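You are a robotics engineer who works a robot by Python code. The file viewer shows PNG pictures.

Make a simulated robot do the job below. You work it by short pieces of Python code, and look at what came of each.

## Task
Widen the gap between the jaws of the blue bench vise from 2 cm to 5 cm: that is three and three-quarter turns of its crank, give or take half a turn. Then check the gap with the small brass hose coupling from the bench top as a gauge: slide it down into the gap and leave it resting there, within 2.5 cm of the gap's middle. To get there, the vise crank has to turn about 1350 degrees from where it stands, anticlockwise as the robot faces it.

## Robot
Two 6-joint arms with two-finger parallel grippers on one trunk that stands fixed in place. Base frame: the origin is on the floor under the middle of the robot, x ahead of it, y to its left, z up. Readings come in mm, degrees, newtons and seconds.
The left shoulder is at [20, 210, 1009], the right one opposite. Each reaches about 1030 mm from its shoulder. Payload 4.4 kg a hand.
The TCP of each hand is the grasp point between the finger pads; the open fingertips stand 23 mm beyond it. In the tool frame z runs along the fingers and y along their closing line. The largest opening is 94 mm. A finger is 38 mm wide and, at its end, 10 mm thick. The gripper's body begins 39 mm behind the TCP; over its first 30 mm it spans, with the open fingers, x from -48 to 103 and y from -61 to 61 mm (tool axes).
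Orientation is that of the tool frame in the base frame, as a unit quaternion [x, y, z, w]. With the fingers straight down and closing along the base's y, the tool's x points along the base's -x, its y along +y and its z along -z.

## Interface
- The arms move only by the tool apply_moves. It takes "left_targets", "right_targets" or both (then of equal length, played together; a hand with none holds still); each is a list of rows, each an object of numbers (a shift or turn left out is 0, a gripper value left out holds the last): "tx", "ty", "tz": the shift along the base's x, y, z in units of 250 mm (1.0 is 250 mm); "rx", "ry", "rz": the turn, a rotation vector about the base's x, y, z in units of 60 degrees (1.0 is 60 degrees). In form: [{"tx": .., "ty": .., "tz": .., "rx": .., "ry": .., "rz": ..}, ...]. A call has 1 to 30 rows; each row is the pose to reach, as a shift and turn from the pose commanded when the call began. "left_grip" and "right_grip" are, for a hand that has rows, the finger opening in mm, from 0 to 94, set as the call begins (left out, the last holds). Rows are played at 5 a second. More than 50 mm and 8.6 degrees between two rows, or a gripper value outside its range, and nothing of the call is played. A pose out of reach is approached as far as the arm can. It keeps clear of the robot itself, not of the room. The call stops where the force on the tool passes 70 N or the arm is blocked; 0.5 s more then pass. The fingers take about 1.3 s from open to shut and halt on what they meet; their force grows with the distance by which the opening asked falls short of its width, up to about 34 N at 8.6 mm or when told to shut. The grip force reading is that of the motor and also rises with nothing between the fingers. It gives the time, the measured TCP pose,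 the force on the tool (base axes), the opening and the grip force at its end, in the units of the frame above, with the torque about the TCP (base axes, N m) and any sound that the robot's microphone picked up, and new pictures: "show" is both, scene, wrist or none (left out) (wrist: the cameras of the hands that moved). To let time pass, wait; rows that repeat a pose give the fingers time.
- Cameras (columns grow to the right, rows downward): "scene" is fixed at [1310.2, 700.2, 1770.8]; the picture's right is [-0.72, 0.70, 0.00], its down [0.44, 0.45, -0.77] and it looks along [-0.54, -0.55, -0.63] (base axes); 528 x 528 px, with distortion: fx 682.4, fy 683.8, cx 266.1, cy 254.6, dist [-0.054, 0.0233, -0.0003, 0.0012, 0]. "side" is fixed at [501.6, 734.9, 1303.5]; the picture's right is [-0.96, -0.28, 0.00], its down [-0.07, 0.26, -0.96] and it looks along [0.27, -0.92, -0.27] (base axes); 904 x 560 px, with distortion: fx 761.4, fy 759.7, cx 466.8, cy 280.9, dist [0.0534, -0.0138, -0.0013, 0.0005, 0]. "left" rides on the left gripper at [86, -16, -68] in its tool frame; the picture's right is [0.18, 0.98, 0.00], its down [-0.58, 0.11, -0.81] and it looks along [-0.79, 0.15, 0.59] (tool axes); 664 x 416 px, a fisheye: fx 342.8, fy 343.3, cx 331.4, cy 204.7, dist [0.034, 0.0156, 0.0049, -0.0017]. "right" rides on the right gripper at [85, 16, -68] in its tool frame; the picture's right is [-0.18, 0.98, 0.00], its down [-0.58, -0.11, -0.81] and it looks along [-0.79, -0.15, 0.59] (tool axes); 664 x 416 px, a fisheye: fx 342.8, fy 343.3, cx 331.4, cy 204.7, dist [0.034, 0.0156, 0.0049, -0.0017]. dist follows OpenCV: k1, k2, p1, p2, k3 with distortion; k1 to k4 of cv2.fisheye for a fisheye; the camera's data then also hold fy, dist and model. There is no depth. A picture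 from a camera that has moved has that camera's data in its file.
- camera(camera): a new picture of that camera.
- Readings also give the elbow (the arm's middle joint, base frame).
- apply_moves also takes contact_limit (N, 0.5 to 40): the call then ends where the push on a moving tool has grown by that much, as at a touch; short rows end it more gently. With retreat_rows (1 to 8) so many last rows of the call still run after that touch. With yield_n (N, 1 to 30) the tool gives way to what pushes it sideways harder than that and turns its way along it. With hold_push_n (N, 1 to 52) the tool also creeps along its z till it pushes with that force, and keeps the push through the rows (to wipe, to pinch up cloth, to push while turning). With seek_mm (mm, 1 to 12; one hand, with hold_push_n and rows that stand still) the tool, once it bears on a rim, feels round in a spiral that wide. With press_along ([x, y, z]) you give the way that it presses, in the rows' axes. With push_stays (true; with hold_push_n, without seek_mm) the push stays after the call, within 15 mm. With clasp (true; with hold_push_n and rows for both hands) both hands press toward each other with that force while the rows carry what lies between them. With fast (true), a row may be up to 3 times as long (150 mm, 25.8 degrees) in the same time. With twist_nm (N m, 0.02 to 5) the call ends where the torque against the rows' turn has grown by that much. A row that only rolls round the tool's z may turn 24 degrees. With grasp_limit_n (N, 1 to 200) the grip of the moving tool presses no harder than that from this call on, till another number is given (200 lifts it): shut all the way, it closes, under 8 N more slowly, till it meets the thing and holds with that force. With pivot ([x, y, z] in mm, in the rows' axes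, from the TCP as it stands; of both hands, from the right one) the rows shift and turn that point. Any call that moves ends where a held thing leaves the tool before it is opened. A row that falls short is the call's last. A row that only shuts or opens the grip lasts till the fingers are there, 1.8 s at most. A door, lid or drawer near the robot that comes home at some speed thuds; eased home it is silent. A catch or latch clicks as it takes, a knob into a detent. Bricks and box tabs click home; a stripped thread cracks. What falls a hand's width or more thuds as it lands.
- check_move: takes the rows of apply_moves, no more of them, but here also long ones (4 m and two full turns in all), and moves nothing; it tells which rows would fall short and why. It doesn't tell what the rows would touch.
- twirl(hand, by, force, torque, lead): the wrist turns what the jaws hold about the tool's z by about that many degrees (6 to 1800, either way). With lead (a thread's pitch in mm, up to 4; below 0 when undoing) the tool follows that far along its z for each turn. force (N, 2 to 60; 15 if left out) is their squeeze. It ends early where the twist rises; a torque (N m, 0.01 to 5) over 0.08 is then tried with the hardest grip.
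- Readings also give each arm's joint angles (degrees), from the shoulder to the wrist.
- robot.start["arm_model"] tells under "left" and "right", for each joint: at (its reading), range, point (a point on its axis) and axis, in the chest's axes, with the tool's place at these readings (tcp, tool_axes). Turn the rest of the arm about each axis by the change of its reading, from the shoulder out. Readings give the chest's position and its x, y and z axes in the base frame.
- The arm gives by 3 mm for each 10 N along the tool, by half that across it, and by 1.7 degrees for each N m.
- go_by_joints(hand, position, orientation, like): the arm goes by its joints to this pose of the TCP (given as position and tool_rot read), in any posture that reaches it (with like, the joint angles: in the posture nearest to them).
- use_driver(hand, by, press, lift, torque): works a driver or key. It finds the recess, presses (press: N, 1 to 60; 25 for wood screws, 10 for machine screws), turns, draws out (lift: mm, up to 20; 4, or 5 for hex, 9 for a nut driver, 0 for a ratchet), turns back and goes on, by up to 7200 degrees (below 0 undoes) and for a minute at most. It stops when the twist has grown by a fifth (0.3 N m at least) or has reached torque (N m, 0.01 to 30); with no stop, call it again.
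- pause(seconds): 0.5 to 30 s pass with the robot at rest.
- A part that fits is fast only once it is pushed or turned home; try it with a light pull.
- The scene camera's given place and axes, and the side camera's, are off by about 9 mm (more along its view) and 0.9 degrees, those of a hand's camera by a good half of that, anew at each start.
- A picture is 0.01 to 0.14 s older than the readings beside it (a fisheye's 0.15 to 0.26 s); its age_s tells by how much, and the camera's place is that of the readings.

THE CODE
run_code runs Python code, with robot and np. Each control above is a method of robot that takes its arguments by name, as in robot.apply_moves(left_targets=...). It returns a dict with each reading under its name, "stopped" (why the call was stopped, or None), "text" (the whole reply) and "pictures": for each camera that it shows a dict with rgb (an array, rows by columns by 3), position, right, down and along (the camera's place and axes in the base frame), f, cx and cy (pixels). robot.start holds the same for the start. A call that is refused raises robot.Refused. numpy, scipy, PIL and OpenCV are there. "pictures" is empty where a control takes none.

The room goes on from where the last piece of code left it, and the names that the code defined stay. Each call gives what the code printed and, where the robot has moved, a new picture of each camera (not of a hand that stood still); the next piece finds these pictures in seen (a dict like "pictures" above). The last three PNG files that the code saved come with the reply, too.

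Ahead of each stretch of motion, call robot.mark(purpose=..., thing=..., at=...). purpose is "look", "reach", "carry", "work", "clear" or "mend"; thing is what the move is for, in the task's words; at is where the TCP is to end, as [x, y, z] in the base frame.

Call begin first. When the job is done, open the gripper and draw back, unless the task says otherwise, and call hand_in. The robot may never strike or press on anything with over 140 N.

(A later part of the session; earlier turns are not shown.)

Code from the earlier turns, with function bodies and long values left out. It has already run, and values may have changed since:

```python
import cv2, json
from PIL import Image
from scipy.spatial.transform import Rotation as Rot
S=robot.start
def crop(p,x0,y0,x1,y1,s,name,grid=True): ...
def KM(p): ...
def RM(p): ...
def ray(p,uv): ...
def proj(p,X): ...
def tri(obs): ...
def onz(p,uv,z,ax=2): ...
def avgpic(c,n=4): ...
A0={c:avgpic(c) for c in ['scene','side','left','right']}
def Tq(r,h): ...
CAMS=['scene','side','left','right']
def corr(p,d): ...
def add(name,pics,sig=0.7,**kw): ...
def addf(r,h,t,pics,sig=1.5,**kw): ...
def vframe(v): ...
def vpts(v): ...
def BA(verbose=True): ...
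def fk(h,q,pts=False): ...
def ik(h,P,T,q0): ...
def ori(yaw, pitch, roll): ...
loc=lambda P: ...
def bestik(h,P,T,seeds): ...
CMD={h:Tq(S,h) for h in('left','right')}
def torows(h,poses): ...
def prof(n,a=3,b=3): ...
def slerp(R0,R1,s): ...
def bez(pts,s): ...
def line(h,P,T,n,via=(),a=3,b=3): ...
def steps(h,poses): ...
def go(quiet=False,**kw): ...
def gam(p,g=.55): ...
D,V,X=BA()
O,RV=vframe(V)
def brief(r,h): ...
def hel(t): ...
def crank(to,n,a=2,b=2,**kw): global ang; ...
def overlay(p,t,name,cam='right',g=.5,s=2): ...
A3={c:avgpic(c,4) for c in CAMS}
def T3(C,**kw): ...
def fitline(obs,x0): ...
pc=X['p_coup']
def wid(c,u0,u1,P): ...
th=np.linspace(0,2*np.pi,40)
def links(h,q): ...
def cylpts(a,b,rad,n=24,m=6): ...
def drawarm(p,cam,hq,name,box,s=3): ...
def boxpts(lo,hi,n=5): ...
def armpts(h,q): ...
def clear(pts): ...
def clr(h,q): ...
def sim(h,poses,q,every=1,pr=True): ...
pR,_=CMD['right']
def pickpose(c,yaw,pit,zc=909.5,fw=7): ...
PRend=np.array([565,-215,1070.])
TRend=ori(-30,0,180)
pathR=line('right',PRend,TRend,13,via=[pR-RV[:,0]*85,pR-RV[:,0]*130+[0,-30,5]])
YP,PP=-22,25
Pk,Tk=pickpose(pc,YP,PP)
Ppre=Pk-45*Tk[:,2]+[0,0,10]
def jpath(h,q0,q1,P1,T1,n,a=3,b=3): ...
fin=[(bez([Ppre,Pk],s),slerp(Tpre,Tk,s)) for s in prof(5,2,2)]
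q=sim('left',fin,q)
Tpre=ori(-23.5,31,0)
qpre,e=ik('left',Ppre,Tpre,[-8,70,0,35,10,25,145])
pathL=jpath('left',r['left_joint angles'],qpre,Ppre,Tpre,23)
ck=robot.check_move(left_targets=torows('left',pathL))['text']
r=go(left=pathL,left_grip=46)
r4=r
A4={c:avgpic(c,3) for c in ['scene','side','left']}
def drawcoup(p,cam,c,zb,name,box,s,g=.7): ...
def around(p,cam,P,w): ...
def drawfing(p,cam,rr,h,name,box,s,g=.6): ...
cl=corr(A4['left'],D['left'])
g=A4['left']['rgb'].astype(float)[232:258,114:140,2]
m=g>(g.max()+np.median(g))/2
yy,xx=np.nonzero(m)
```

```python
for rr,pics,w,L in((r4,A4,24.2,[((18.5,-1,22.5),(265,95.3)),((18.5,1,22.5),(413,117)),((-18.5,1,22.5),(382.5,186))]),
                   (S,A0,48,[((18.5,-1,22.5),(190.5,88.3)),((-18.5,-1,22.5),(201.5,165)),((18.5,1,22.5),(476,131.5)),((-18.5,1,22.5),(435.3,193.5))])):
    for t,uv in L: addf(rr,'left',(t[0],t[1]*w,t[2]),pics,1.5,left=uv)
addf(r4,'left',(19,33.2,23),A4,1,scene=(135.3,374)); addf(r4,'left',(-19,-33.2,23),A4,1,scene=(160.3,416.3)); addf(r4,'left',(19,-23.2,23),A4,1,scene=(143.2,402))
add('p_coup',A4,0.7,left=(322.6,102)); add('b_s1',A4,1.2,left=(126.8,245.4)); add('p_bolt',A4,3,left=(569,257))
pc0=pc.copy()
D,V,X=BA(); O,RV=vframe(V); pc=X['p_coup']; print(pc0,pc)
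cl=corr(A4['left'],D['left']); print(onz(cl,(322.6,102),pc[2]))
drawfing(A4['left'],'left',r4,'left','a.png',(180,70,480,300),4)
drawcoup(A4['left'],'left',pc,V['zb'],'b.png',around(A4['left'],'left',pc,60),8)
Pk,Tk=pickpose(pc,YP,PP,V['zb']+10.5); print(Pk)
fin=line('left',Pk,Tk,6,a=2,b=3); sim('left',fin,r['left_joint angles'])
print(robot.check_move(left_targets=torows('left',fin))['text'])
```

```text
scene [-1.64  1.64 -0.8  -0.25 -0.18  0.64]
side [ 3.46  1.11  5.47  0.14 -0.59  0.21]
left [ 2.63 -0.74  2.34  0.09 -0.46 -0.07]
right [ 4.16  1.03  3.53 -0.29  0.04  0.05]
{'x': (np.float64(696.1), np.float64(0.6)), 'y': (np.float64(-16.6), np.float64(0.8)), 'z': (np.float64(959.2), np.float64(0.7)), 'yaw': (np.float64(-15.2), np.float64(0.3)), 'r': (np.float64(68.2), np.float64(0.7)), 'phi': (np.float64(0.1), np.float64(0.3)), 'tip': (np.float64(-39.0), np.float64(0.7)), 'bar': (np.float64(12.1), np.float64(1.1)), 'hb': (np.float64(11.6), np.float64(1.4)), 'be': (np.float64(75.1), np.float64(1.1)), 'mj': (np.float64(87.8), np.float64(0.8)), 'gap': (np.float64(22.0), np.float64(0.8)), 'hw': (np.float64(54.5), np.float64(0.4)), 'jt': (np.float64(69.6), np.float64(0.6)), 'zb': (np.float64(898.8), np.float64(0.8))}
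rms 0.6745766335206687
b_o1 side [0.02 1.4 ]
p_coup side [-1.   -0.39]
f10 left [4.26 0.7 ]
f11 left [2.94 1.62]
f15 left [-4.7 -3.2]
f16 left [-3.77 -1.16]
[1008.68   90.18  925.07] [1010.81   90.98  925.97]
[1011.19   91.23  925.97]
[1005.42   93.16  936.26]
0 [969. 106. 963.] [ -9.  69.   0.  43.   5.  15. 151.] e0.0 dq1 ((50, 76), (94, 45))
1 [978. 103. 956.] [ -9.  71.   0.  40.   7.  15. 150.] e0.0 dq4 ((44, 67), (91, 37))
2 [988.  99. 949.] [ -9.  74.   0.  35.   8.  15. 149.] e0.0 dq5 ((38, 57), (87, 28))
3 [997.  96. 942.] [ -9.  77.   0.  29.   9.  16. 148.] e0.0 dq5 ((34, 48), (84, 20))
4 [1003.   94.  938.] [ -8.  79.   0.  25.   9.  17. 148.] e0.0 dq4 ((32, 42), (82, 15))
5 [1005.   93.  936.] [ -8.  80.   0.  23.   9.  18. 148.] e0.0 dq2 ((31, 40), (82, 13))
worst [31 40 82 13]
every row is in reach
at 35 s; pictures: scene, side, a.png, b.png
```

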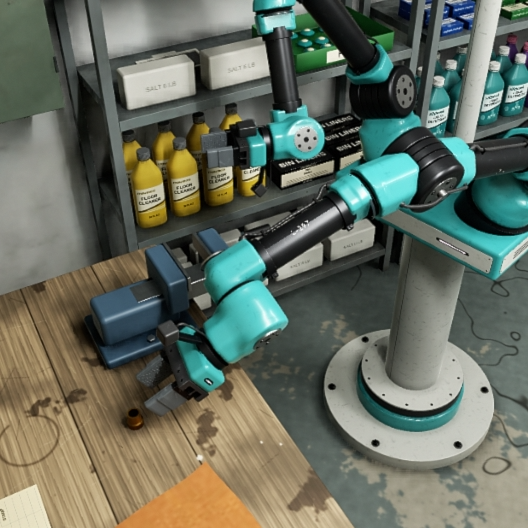

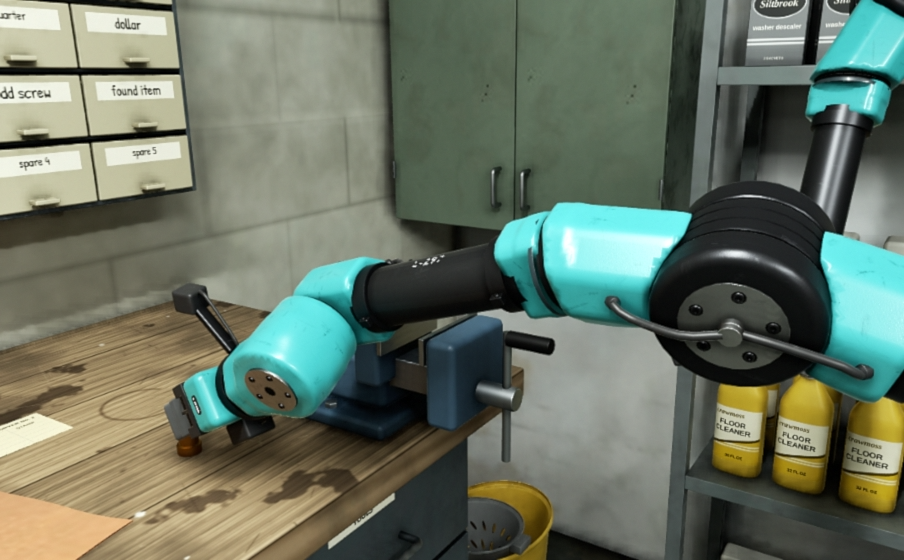

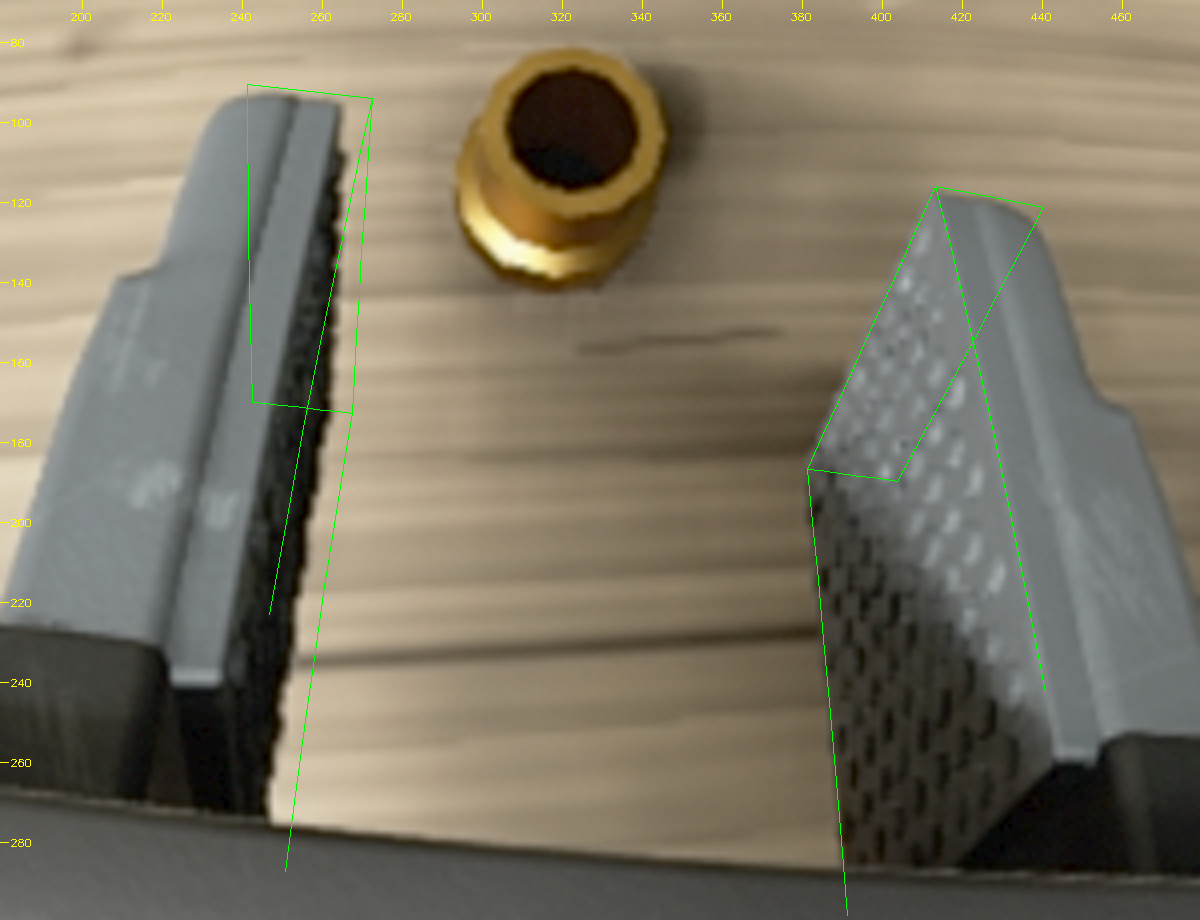

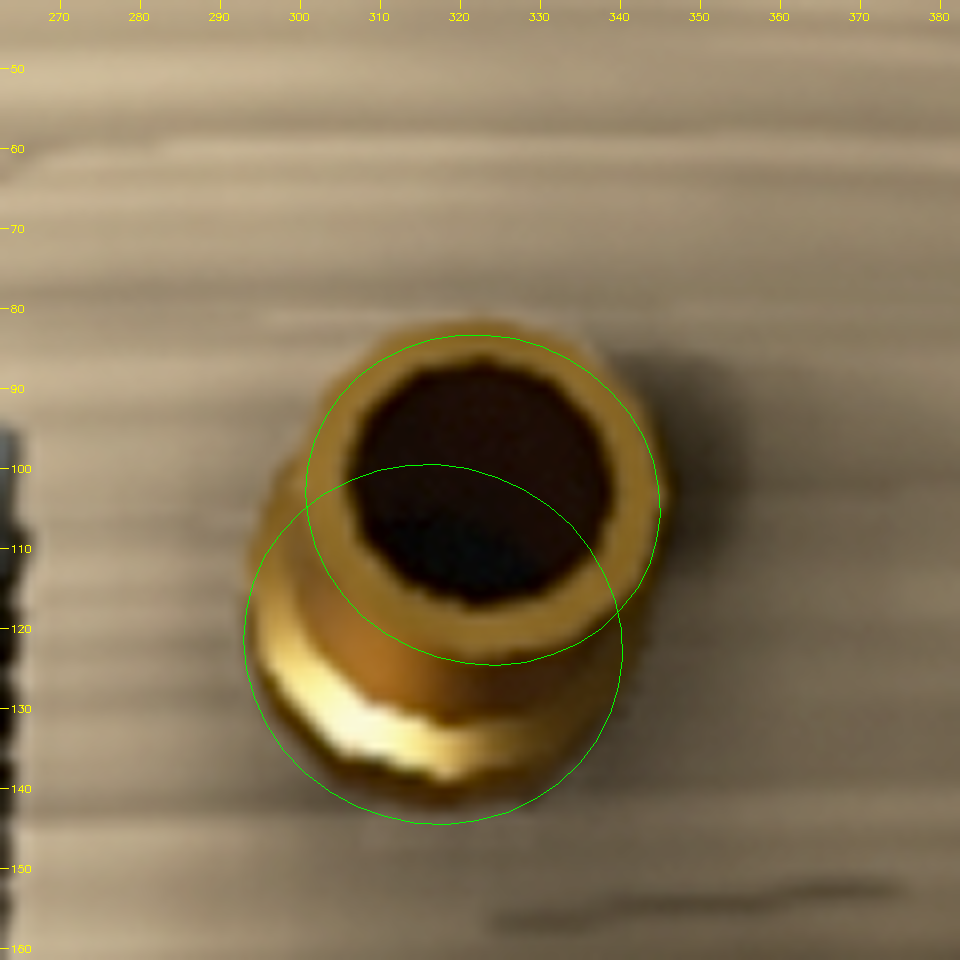

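```python
robot.mark(purpose='reach',thing='brass hose coupling',at=Pk.round(1).tolist())
r=go(True,left=fin); brief(r,'left'); print(r['left_joint angles'],Pk); r5=r
A5={c:avgpic(c,3) for c in ['scene','side','left']}
drawfing(A5['scene'],'scene',r,'left','a.png',(90,360,190,460),10)
drawcoup(A5['left'],'left',pc,V['zb'],'b.png',around(A5['left'],'left',pc,100),5)
crop(gam(A5['side'],.7),120,360,300,490,6,'c.png')
```

```text
36.4 None p [1006.2   92.3  936.6] loc [270.61 186.52 -22.56] F [-0.5  0.8 -0.1] T [-0.03 -0.02 -0.03] w 46.4 0.0 []
[-8.5, 80.8, 0.0, 21.7, 8.7, 18.8, 148.2] [1005.42   93.16  936.26]
at 36 s; pictures: scene, left, side, a.png, b.png, c.png
```

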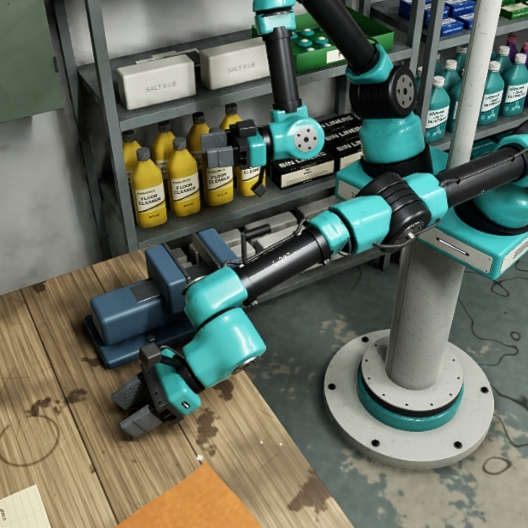

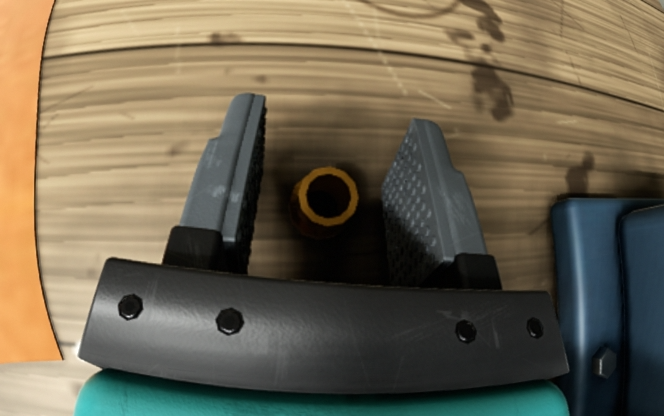

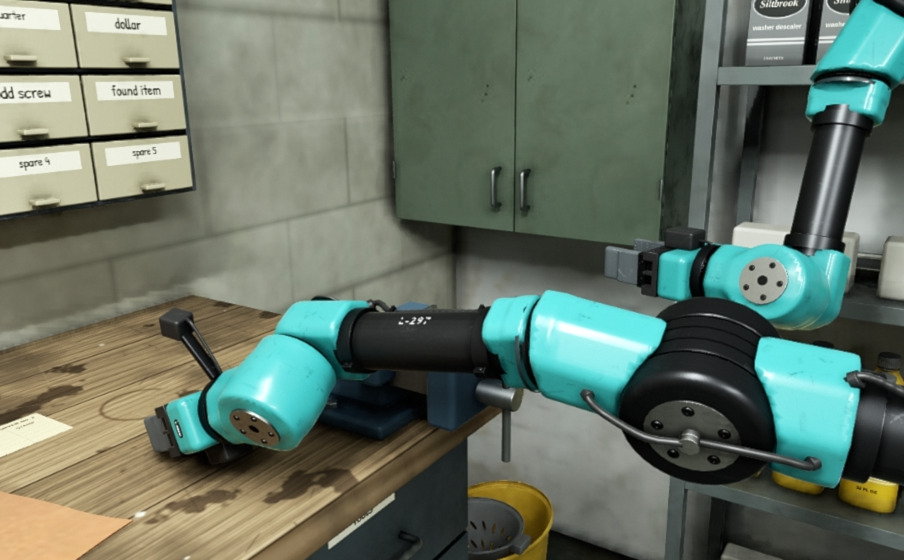

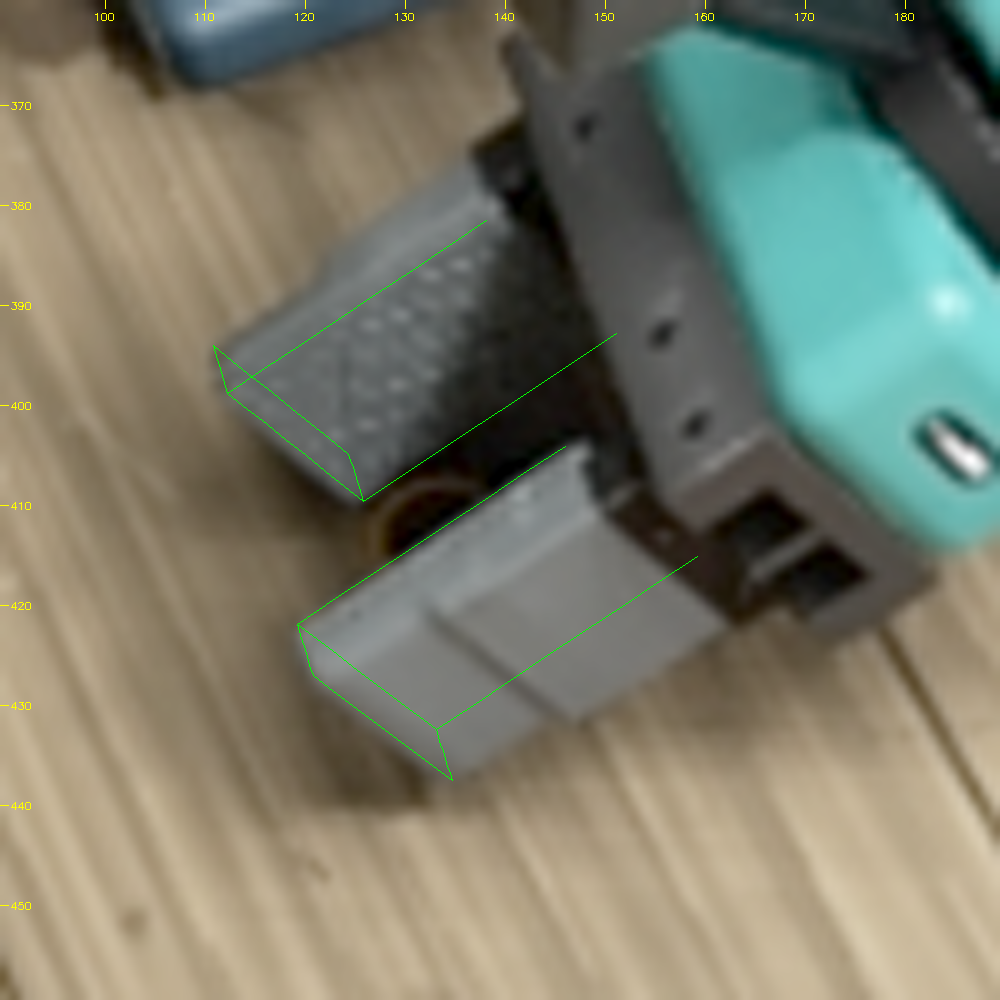

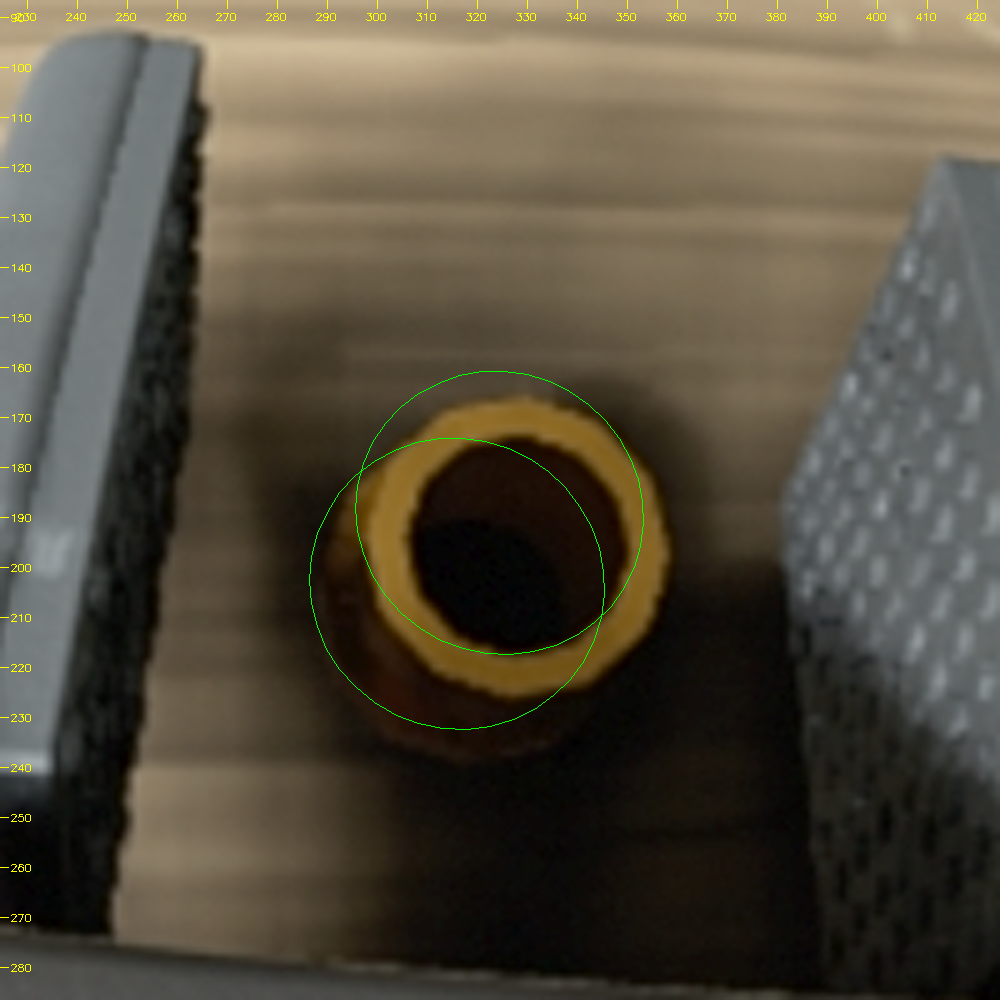

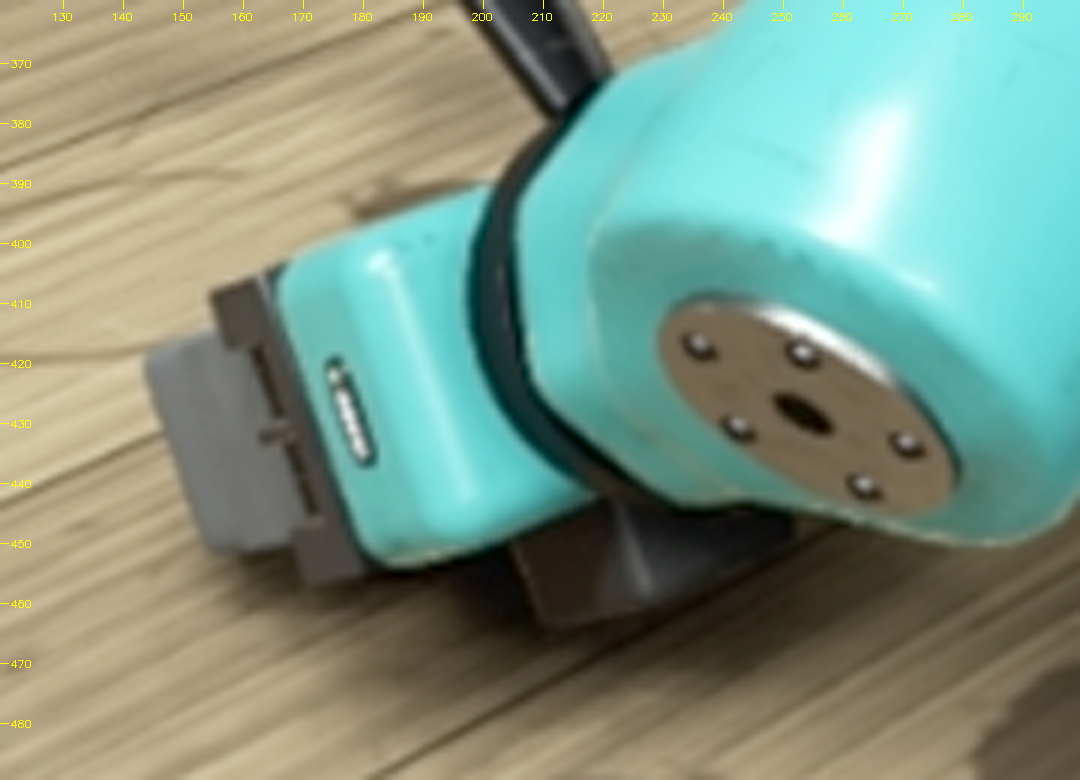

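```python
r=go(True,left=[CMD['left']],left_grip=0,grasp_limit_n=20); brief(r,'left'); r6=r
AMID=84.0
for aa,bb in((110,170),(110,150),(106,160)):
    SD=O+RV@np.array([aa,bb,0]); print(SD)
    Ps,Ts=pickpose(SD,-35,PP,V['zb']+10.5,9.5); q,e=ik('left',Ps,Ts,[0,55,0,70,84,21,62]); print(q,e,clr('left',q))
    for z in(935,960):
        q,e=ik('left',np.r_[SD[:2],z],ori(-125,90,0),[-14,70,0,35,-19,80,70]); print(z,q,e,clr('left',q))
```

```text
37.7 None p [1006.1   92.3  936.7] loc [270.52 186.5  -22.46] F [-0.1 -0.8  0.3] T [0.01 0.03 0.03] w 20.6 18.4 []
[846.88 118.53 959.16]
[-0.66 54.47  0.   70.28 81.96 19.76 63.98] 4.571555866892497e-13 ((105, 72), (76, 22))
935 [-12.89  72.42   0.    33.04 -19.85  79.82  72.35] 1.864107345275742e-13 ((39, 131), (4, 75))
960 [-13.47  72.33   0.    29.63 -19.62  83.32  71.69] 3.8695165721591646e-13 ((64, 156), (4, 100))
[841.63  99.23 959.16]
[-1.8  54.51  0.   71.41 85.7  18.72 60.71] 5.816562355808696e-13 ((85, 72), (56, 22))
935 [-14.19  71.82   0.    35.38 -19.82  78.61  74.14] 4.982310453247657e-13 ((39, 131), (-6, 75))
960 [-14.77  71.53   0.    32.4  -19.57  81.88  73.56] 1.0194398136700835e-13 ((59, 156), (-6, 100))
[840.4  109.93 959.16]
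[-1.02 54.07  0.   71.76 85.11 19.35 60.86] 2.853429054771874e-13 ((96, 75), (65, 25))
935 [-13.53  70.71   0.    37.32 -19.96  77.62  73.83] 1.4311908570117295e-13 ((40, 131), (4, 75))
960 [-14.12  70.28   0.    34.61 -19.69  80.76  73.28] 1.959448024856083e-13 ((64, 156), (4, 100))
at 38 s; pictures: scene, left, side
```

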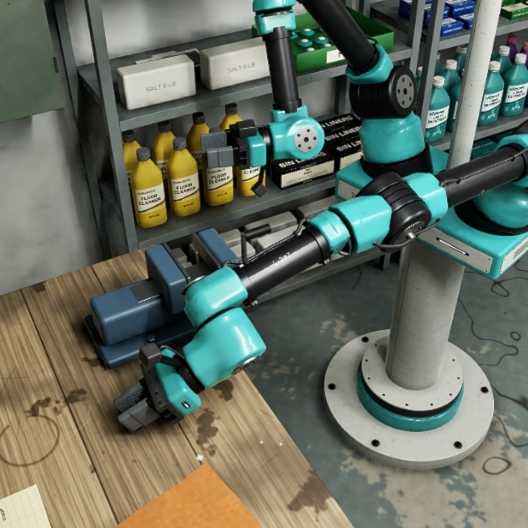

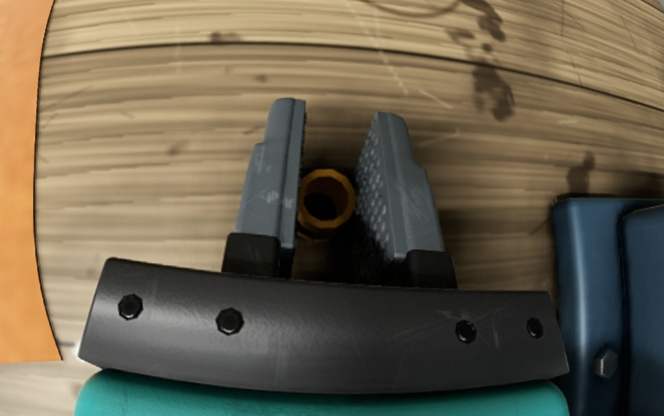

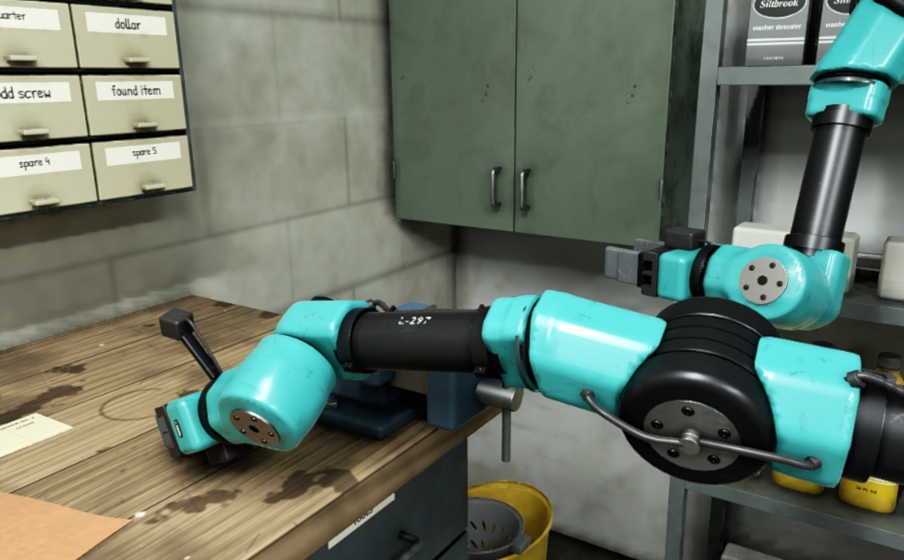

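```python
SD=O+RV@np.array([110,170,0]); YS=-37
Ps,Ts=pickpose(SD,YS,PP,V['zb']+10.5,9.5)
Ph=Ps+[0,0,5]
path=line('left',Ph,Ts,12,via=[Pk+[-5,0,35],Ph+[0,0,30]])
sim('left',path,r['left_joint angles'],3)
ck=robot.check_move(left_targets=torows('left',path))['text']; print(ck); assert 'every row' in ck
robot.mark(purpose='carry',thing='brass hose coupling',at=Ps.round(1).tolist())
r=go(True,left=path); brief(r,'left')
if not r['stopped']:
    r=go(True,left=[(Ps+[0,0,dz],Ts) for dz in(3,1.5,0.5,-0.5,-1.3)],contact_limit=2.5); brief(r,'left')
print(Ps,r['left_joint angles'])
crop(gam(avgpic('side',2),.7),240,380,400,520,6,'a.png')
```

```text
0 [1005.   93.  939.] [ -8.  80.   0.  23.  10.  18. 147.] e0.0 dq2 ((33, 42), (82, 15))
3 [971.  99. 958.] [ -8.  70.   0.  39.  28.  15. 127.] e0.0 dq10 ((76, 61), (87, 34))
6 [898. 111. 962.] [-5. 58.  0. 59. 61. 15. 90.] e0.0 dq12 ((105, 67), (78, 39))
9 [847. 120. 948.] [-1. 54.  0. 69. 77. 20. 69.] e0.0 dq4 ((107, 77), (77, 28))
11 [844. 121. 941.] [-1. 54.  0. 70. 78. 21. 68.] e0.0 dq0 ((109, 74), (77, 24))
worst [33 42 77 15]
every row is in reach
40.5 None p [844.3 121.8 941.1] loc [106.65 172.48 -18.06] F [ 0.1  0.3 -0.1] T [0.   0.01 0.04] w 20.6 19.0 []
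42.3 stopped in row 5 (left hand): the force on the tool changed by as much as was asked; the commanded pose now lies on the row's line, as far along as the tool got p [845.2 119.8 937. ] loc [108.04 170.79 -22.16] F [ 0.4 -0.5  0.1] T [-0.04 -0.02  0.  ] w 20.6 18.5 []
[844.23 120.52 936.26] [-0.7, 54.7, 0.0, 69.5, 78.8, 21.5, 66.3]
at 42 s; pictures: scene, left, side, a.png
```

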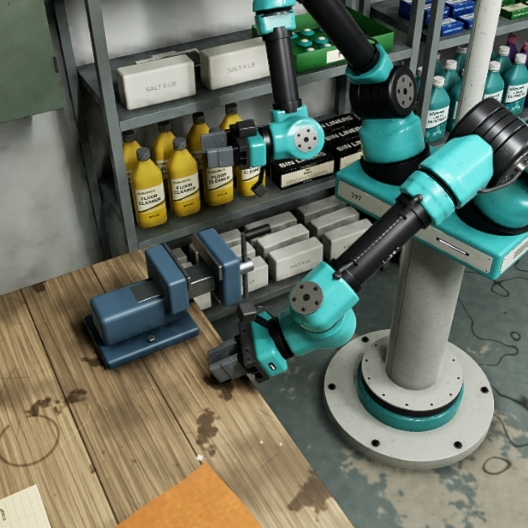

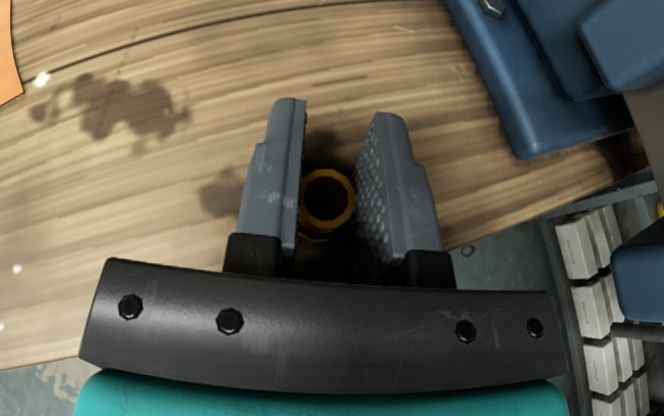

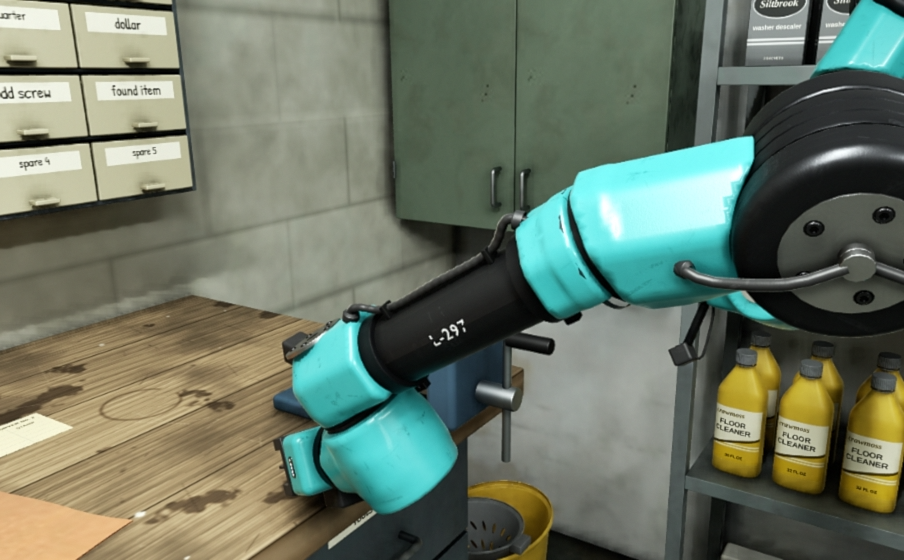

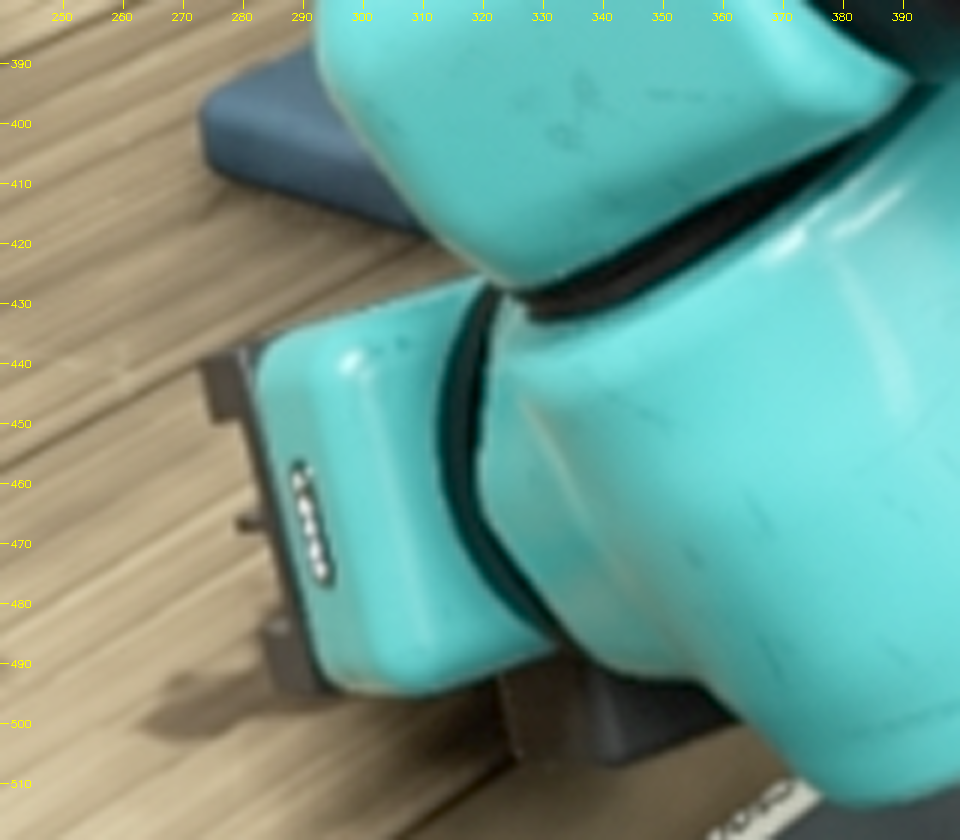

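```python
r7=r
c2=onz(corr(seen['left'],D['left']),(327.7,195),925.6); print(c2,loc(c2))
P0_,T0_=CMD['left']; YV=-42; TV=ori(YV,90,0); PV=np.array([c2[0],c2[1],934.5])
path=[]
for s in prof(13,4,3):
    T=slerp(T0_,TV,s); low=23*-T[2,2]+19*abs(T[2,0]); low0=23*-T0_[2,2]+19*abs(T0_[2,0])
    P=P0_+(PV-P0_)*s; P[2]=(P0_[2]-low0)*(1-s)+(PV[2]-23)*s+low; path.append((P,T))
print(steps('left',path)); sim('left',path,r['left_joint angles'])
ck=robot.check_move(left_targets=torows('left',path))['text']; print(ck)
```

```text
[845.67 116.69 925.6 ] [109.31 167.91 -33.56]
(np.float64(1.4978223711666994), np.float64(6.58928265673745))
0 [845. 120. 937.] [-1. 55.  0. 69. 75. 21. 70.] e0.0 dq4 ((108, 71), (76, 22))
1 [845. 120. 938.] [-3. 54.  0. 69. 65. 19. 80.] e0.0 dq10 ((107, 75), (76, 25))
2 [845. 119. 939.] [-5. 54.  0. 69. 50. 18. 96.] e0.0 dq16 ((105, 80), (75, 30))
3 [845. 119. 940.] [ -7.  54.   0.  70.  29.  18. 117.] e0.0 dq21 ((94, 88), (74, 37))
4 [845. 119. 940.] [ -8.  55.   0.  70.  12.  21. 134.] e0.0 dq17 ((72, 95), (73, 44))
5 [845. 118. 940.] [ -9.  55.   0.  68.   0.  27. 145.] e0.0 dq11 ((61, 102), (71, 51))
6 [845. 118. 940.] [-10.  57.   0.  66.  -7.  34. 151.] e0.0 dq7 ((56, 109), (68, 57))
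7 [845. 118. 940.] [-11.  59.   0.  61. -11.  43. 154.] e0.0 dq8 ((53, 115), (64, 63))
8 [846. 118. 939.] [-11.  61.   0.  56. -14.  52. 156.] e0.0 dq9 ((51, 120), (61, 68))
9 [846. 117. 937.] [-12.  64.   0.  50. -16.  61. 157.] e0.0 dq9 ((49, 125), (58, 72))
10 [846. 117. 936.] [-13.  68.   0.  43. -18.  70. 157.] e0.0 dq9 ((46, 128), (56, 74))
11 [846. 117. 935.] [-13.  71.   0.  37. -19.  76. 156.] e0.0 dq6 ((41, 130), (55, 74))
12 [846. 117. 934.] [-13.  72.   0.  34. -20.  79. 156.] e0.0 dq3 ((38, 131), (54, 75))
worst [38 71 54 22]
every row is in reach
at 42 s; pictures: scene, side
```

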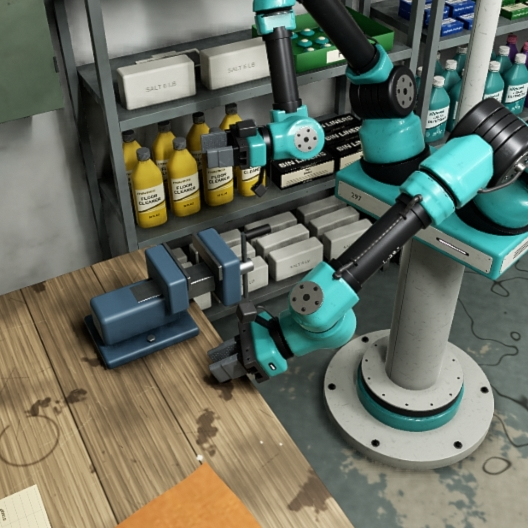

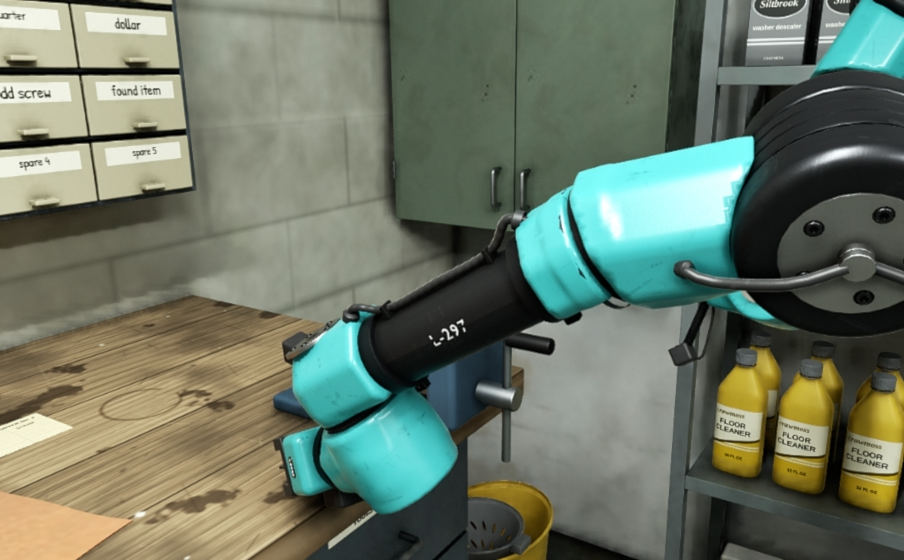

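```python
path=[]
for s in prof(17,10,3):
    T=slerp(T0_,TV,s); low=23*-T[2,2]+19*abs(T[2,0])
    P=P0_+(PV-P0_)*s; P[2]=(P0_[2]-low0)*(1-s)+(PV[2]-23)*s+low; path.append((P,T))
print(steps('left',path))
robot.mark(purpose='reach',thing='brass hose coupling',at=PV.round(1).tolist())
r=go(True,left=[CMD['left']],left_grip=48); brief(r,'left')
r=go(True,left=path); brief(r,'left'); r8=r
print(PV,r['left_joint angles'],Tq(r,'left')[1][:,2]*57.3)
A8={c:avgpic(c,3) for c in ['scene','side','left']}
drawcoup(A8['left'],'left',c2,V['zb'],'a.png',around(A8['left'],'left',c2,60),8)
drawcoup(A8['side'],'side',c2,V['zb'],'b.png',around(A8['side'],'side',c2,60),8)
drawcoup(A8['scene'],'scene',c2,V['zb'],'c.png',around(A8['scene'],'scene',c2,40),10)
```

```text
(np.float64(1.3911878636093344), np.float64(5.984761312082644))
43.0 None p [845.2 119.8 936.9] loc [108.04 170.79 -22.26] F [ 0.7 -0.1 -0.1] T [-0.02 -0.01 -0.01] w 47.7 0.1 []
46.9 None p [845.5 116.5 935.2] loc [109.2  167.68 -23.96] F [-0.5  0.4  0.3] T [-0.03  0.03  0.03] w 47.7 0.0 []
[845.67 116.69 934.5 ] [-13.0, 72.0, 0.0, 34.2, -19.9, 79.1, 155.7] [  0.11  -0.04 -57.3 ]
at 47 s; pictures: scene, left, side, a.png, b.png, c.png
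```

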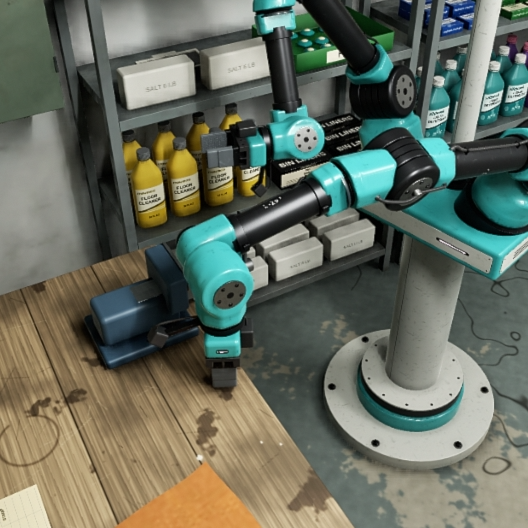

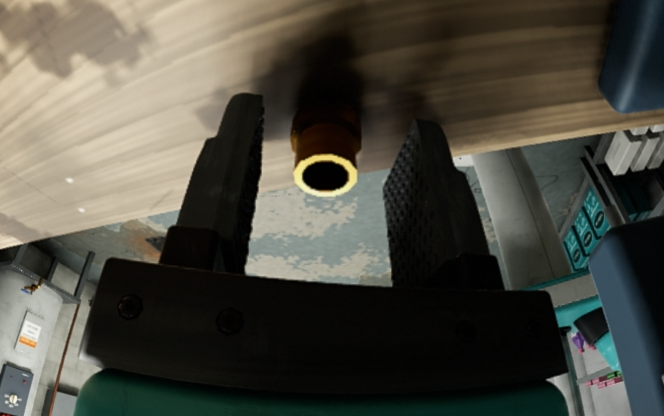

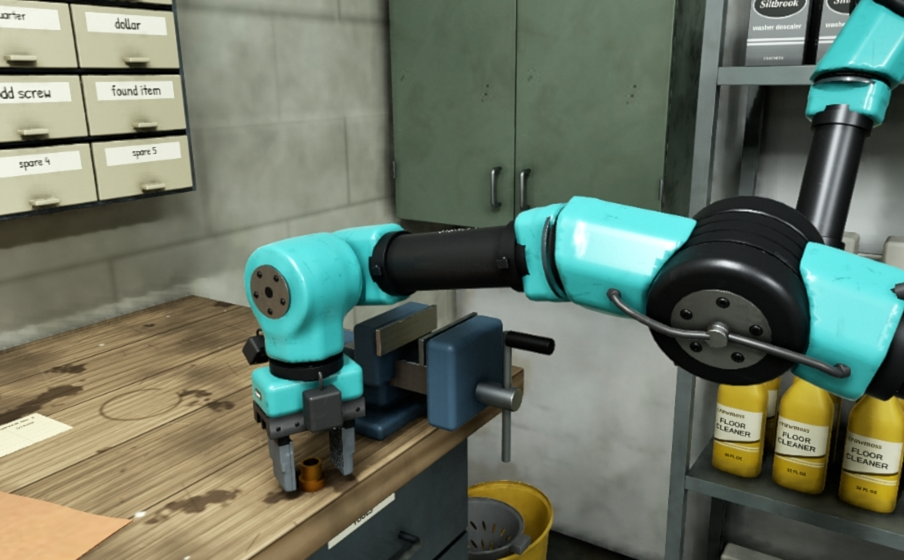

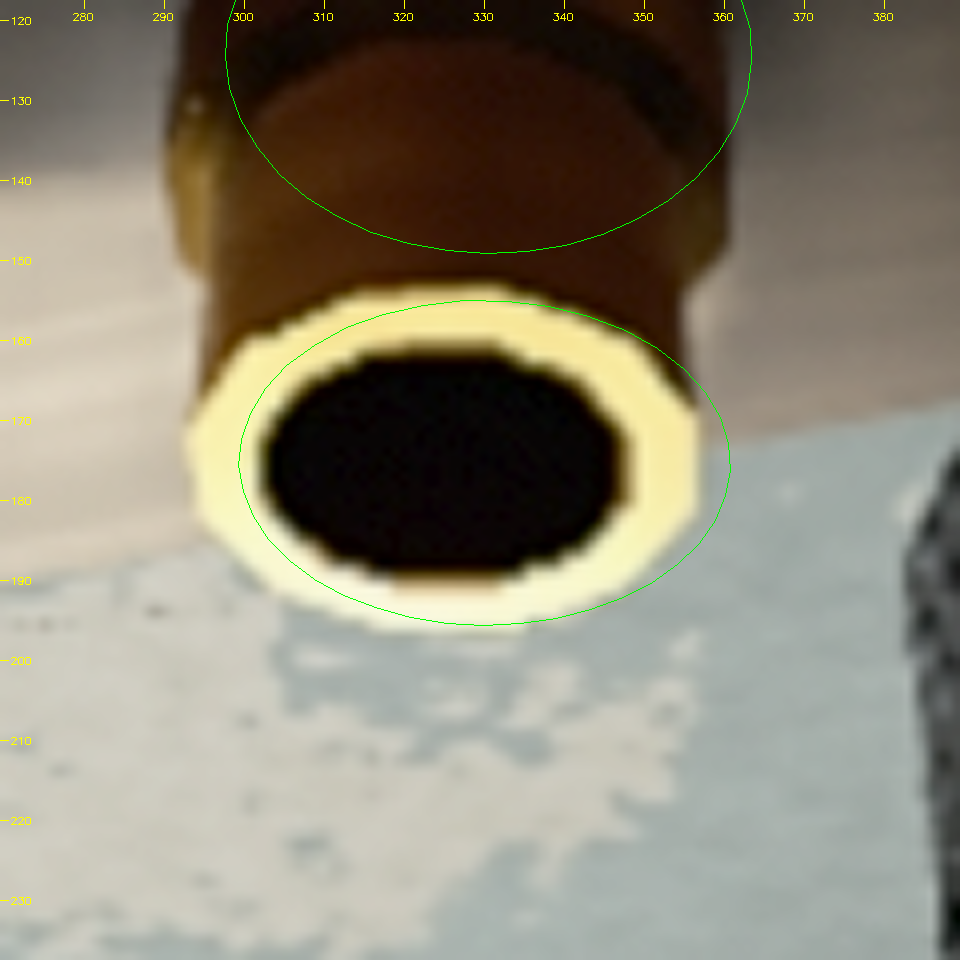

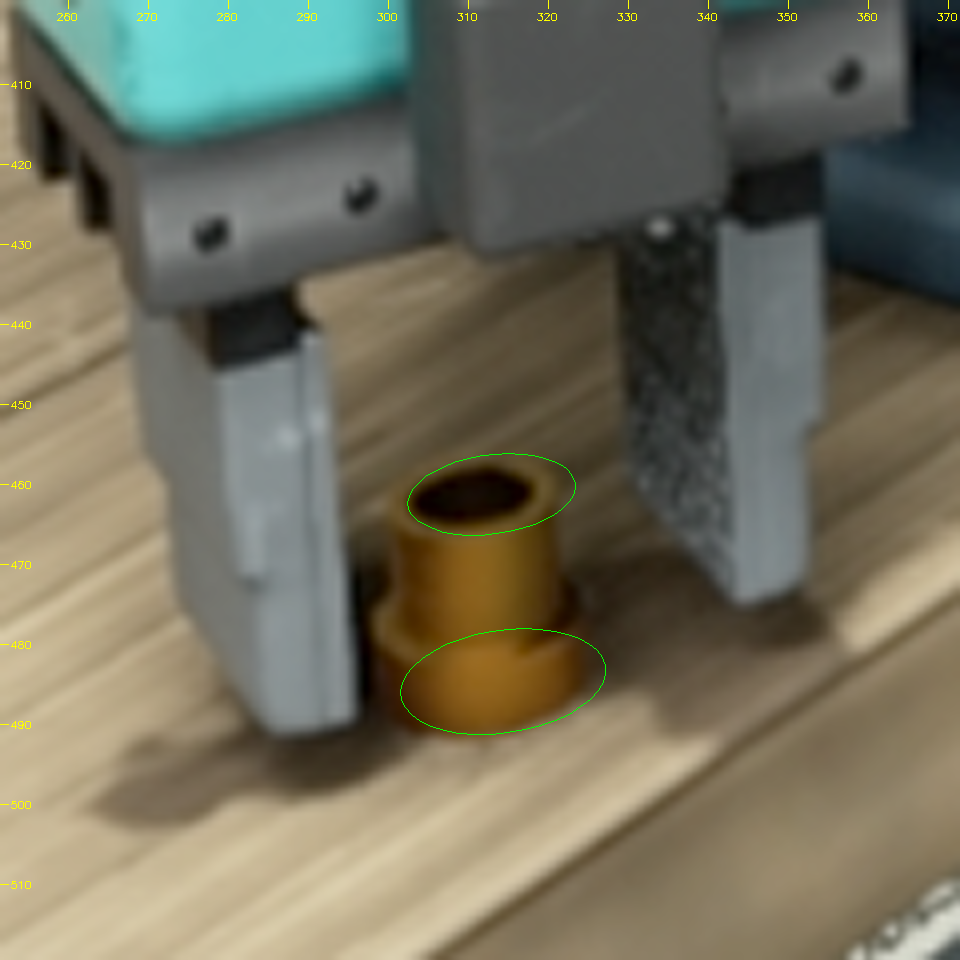

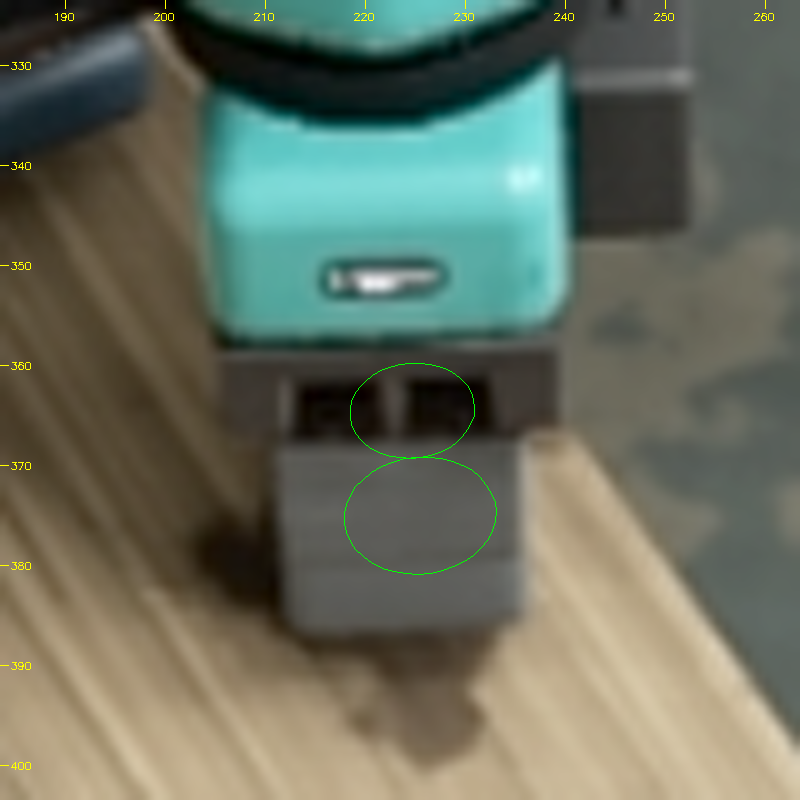

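```python
r=go(True,left=[CMD['left']],left_grip=0,grasp_limit_n=20); brief(r,'left'); r9=r
assert 19<r['left_grip_width']<22
C3={c:corr(A3[c],D[c]) for c in CAMS}
JW=[T3(C3,side=(417.7,338.5),scene=(218.1,266),left=(88,164.7))[0],T3(C3,side=(473,311.3),scene=(191,232.5),left=(12.5,140.5))[0],T3(C3,side=(379.9,330),scene=(190.2,276.5),left=(93,187.8))[0],T3(C3,side=(436.2,304.7),scene=(165,242),left=(22.7,166.5))[0]]
GM=np.mean(JW,0); print(GM,loc(GM))
YG=V['yaw']-180; TG=ori(YG,90,0); PH=np.array([GM[0],GM[1],1080.])
p0=CMD['left'][0]
path=[(bez([p0,p0+[-5,0,110],[795,90,1100],PH+[0,10,20],PH],s),ori(YV+(YG-YV)*s,90,0)) for s in prof(21)]
print(steps('left',path)); sim('left',path,r['left_joint angles'],2)
cp=boxpts([-19,-25,0],[19,25,37]); mc=min(clear(P+cp@T.T)[0] for P,T in path); print('tip clearance',mc)
ck=robot.check_move(left_targets=torows('left',path))['text']; print(ck)
assert 'every row' in ck and mc>10
robot.mark(purpose='carry',thing='brass hose coupling',at=[round(GM[0],1),round(GM[1],1),1020.])
r=go(True,left=path); brief(r,'left'); r10=r; print(r['left_joint angles'])
A10={c:avgpic(c,3) for c in ['scene','side','left']}
def drawgap(p,cam,rr,name,box,s):
    drawfing(p,cam,rr,'left',name,box,s,.7); im=np.array(Image.open(name)); cc=corr(p,D[cam])
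    sl=[O+RV@np.array(v) for v in([54,21,24],[114,21,24],[54,-21,24],[114,-21,24])]
    for a,b in((JW[0],JW[1]),(JW[2],JW[3]),(sl[0],sl[1]),(sl[2],sl[3])):
        uv=(proj(cc,np.linspace(a,b,20))-box[:2]+.5)*s; cv2.polylines(im,[uv.astype(np.int32)],False,(255,0,0),1)
    Image.fromarray(im).save(name)
drawgap(A10['left'],'left',r,'a.png',(130,0,530,260),3)
drawgap(A10['side'],'side',r,'b.png',(360,240,500,380),7)
drawgap(A10['scene'],'scene',r,'c.png',(140,190,250,300),9)
```

```text
48.4 None p [845.4 116.4 935.2] loc [109.13 167.56 -23.96] F [0.4 0.2 0.4] T [0.02 0.   0.03] w 20.9 19.9 []
[ 777.39  -38.98 1028.82] [84.3  -0.23 69.66]
(np.float64(20.16978684833759), np.float64(8.327287877334228))
0 [845. 117. 940.] [-13.  72.   0.  34. -20.  80. 154.] e0.0 dq2 ((44, 136), (54, 80))
2 [842. 115. 972.] [-14.  70.   0.  32. -20.  83. 141.] e0.0 dq8 ((76, 169), (38, 113))
4 [ 834.  109. 1010.] [-15.  68.   0.  32. -19.  86. 125.] e0.0 dq8 ((97, 206), (33, 150))
6 [ 824.   96. 1040.] [-17.  66.   0.  33. -19.  87. 110.] e0.0 dq8 ((115, 236), (62, 180))
8 [ 812.   78. 1062.] [-19.  64.   0.  35. -19.  88.  95.] e0.0 dq7 ((131, 258), (82, 202))
10 [ 801.   54. 1078.] [-21.  63.   0.  36. -19.  88.  80.] e0.0 dq7 ((144, 274), (88, 218))
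12 [ 792.   28. 1087.] [-23.  63.   0.  37. -18.  89.  66.] e0.0 dq7 ((150, 283), (97, 227))
14 [ 785.    2. 1090.] [-25.  63.   0.  36. -18.  89.  51.] e0.0 dq7 ((150, 287), (100, 231))
16 [ 780.  -21. 1089.] [-27.  65.   0.  35. -18.  89.  36.] e0.0 dq8 ((148, 285), (96, 229))
18 [ 778.  -36. 1083.] [-27.  65.   0.  35. -18.  89.  21.] e0.0 dq7 ((143, 279), (92, 223))
20 [ 777.  -39. 1080.] [-28.  66.   0.  35. -18.  89.  14.] e0.0 dq2 ((140, 276), (90, 220))
worst [ 44 136  23  80]
tip clearance 15
every row is in reach
53.0 None p [ 777.5  -39.2 1080. ] loc [ 84.47  -0.41 120.84] F [-0.6  0.6 -0.6] T [-0.01 -0.02  0.02] w 20.9 20.0 []
[-27.5, 65.6, 0.0, 35.2, -17.9, 88.8, 14.2]
at 53 s; pictures: scene, left, side, a.png, b.png, c.png
```

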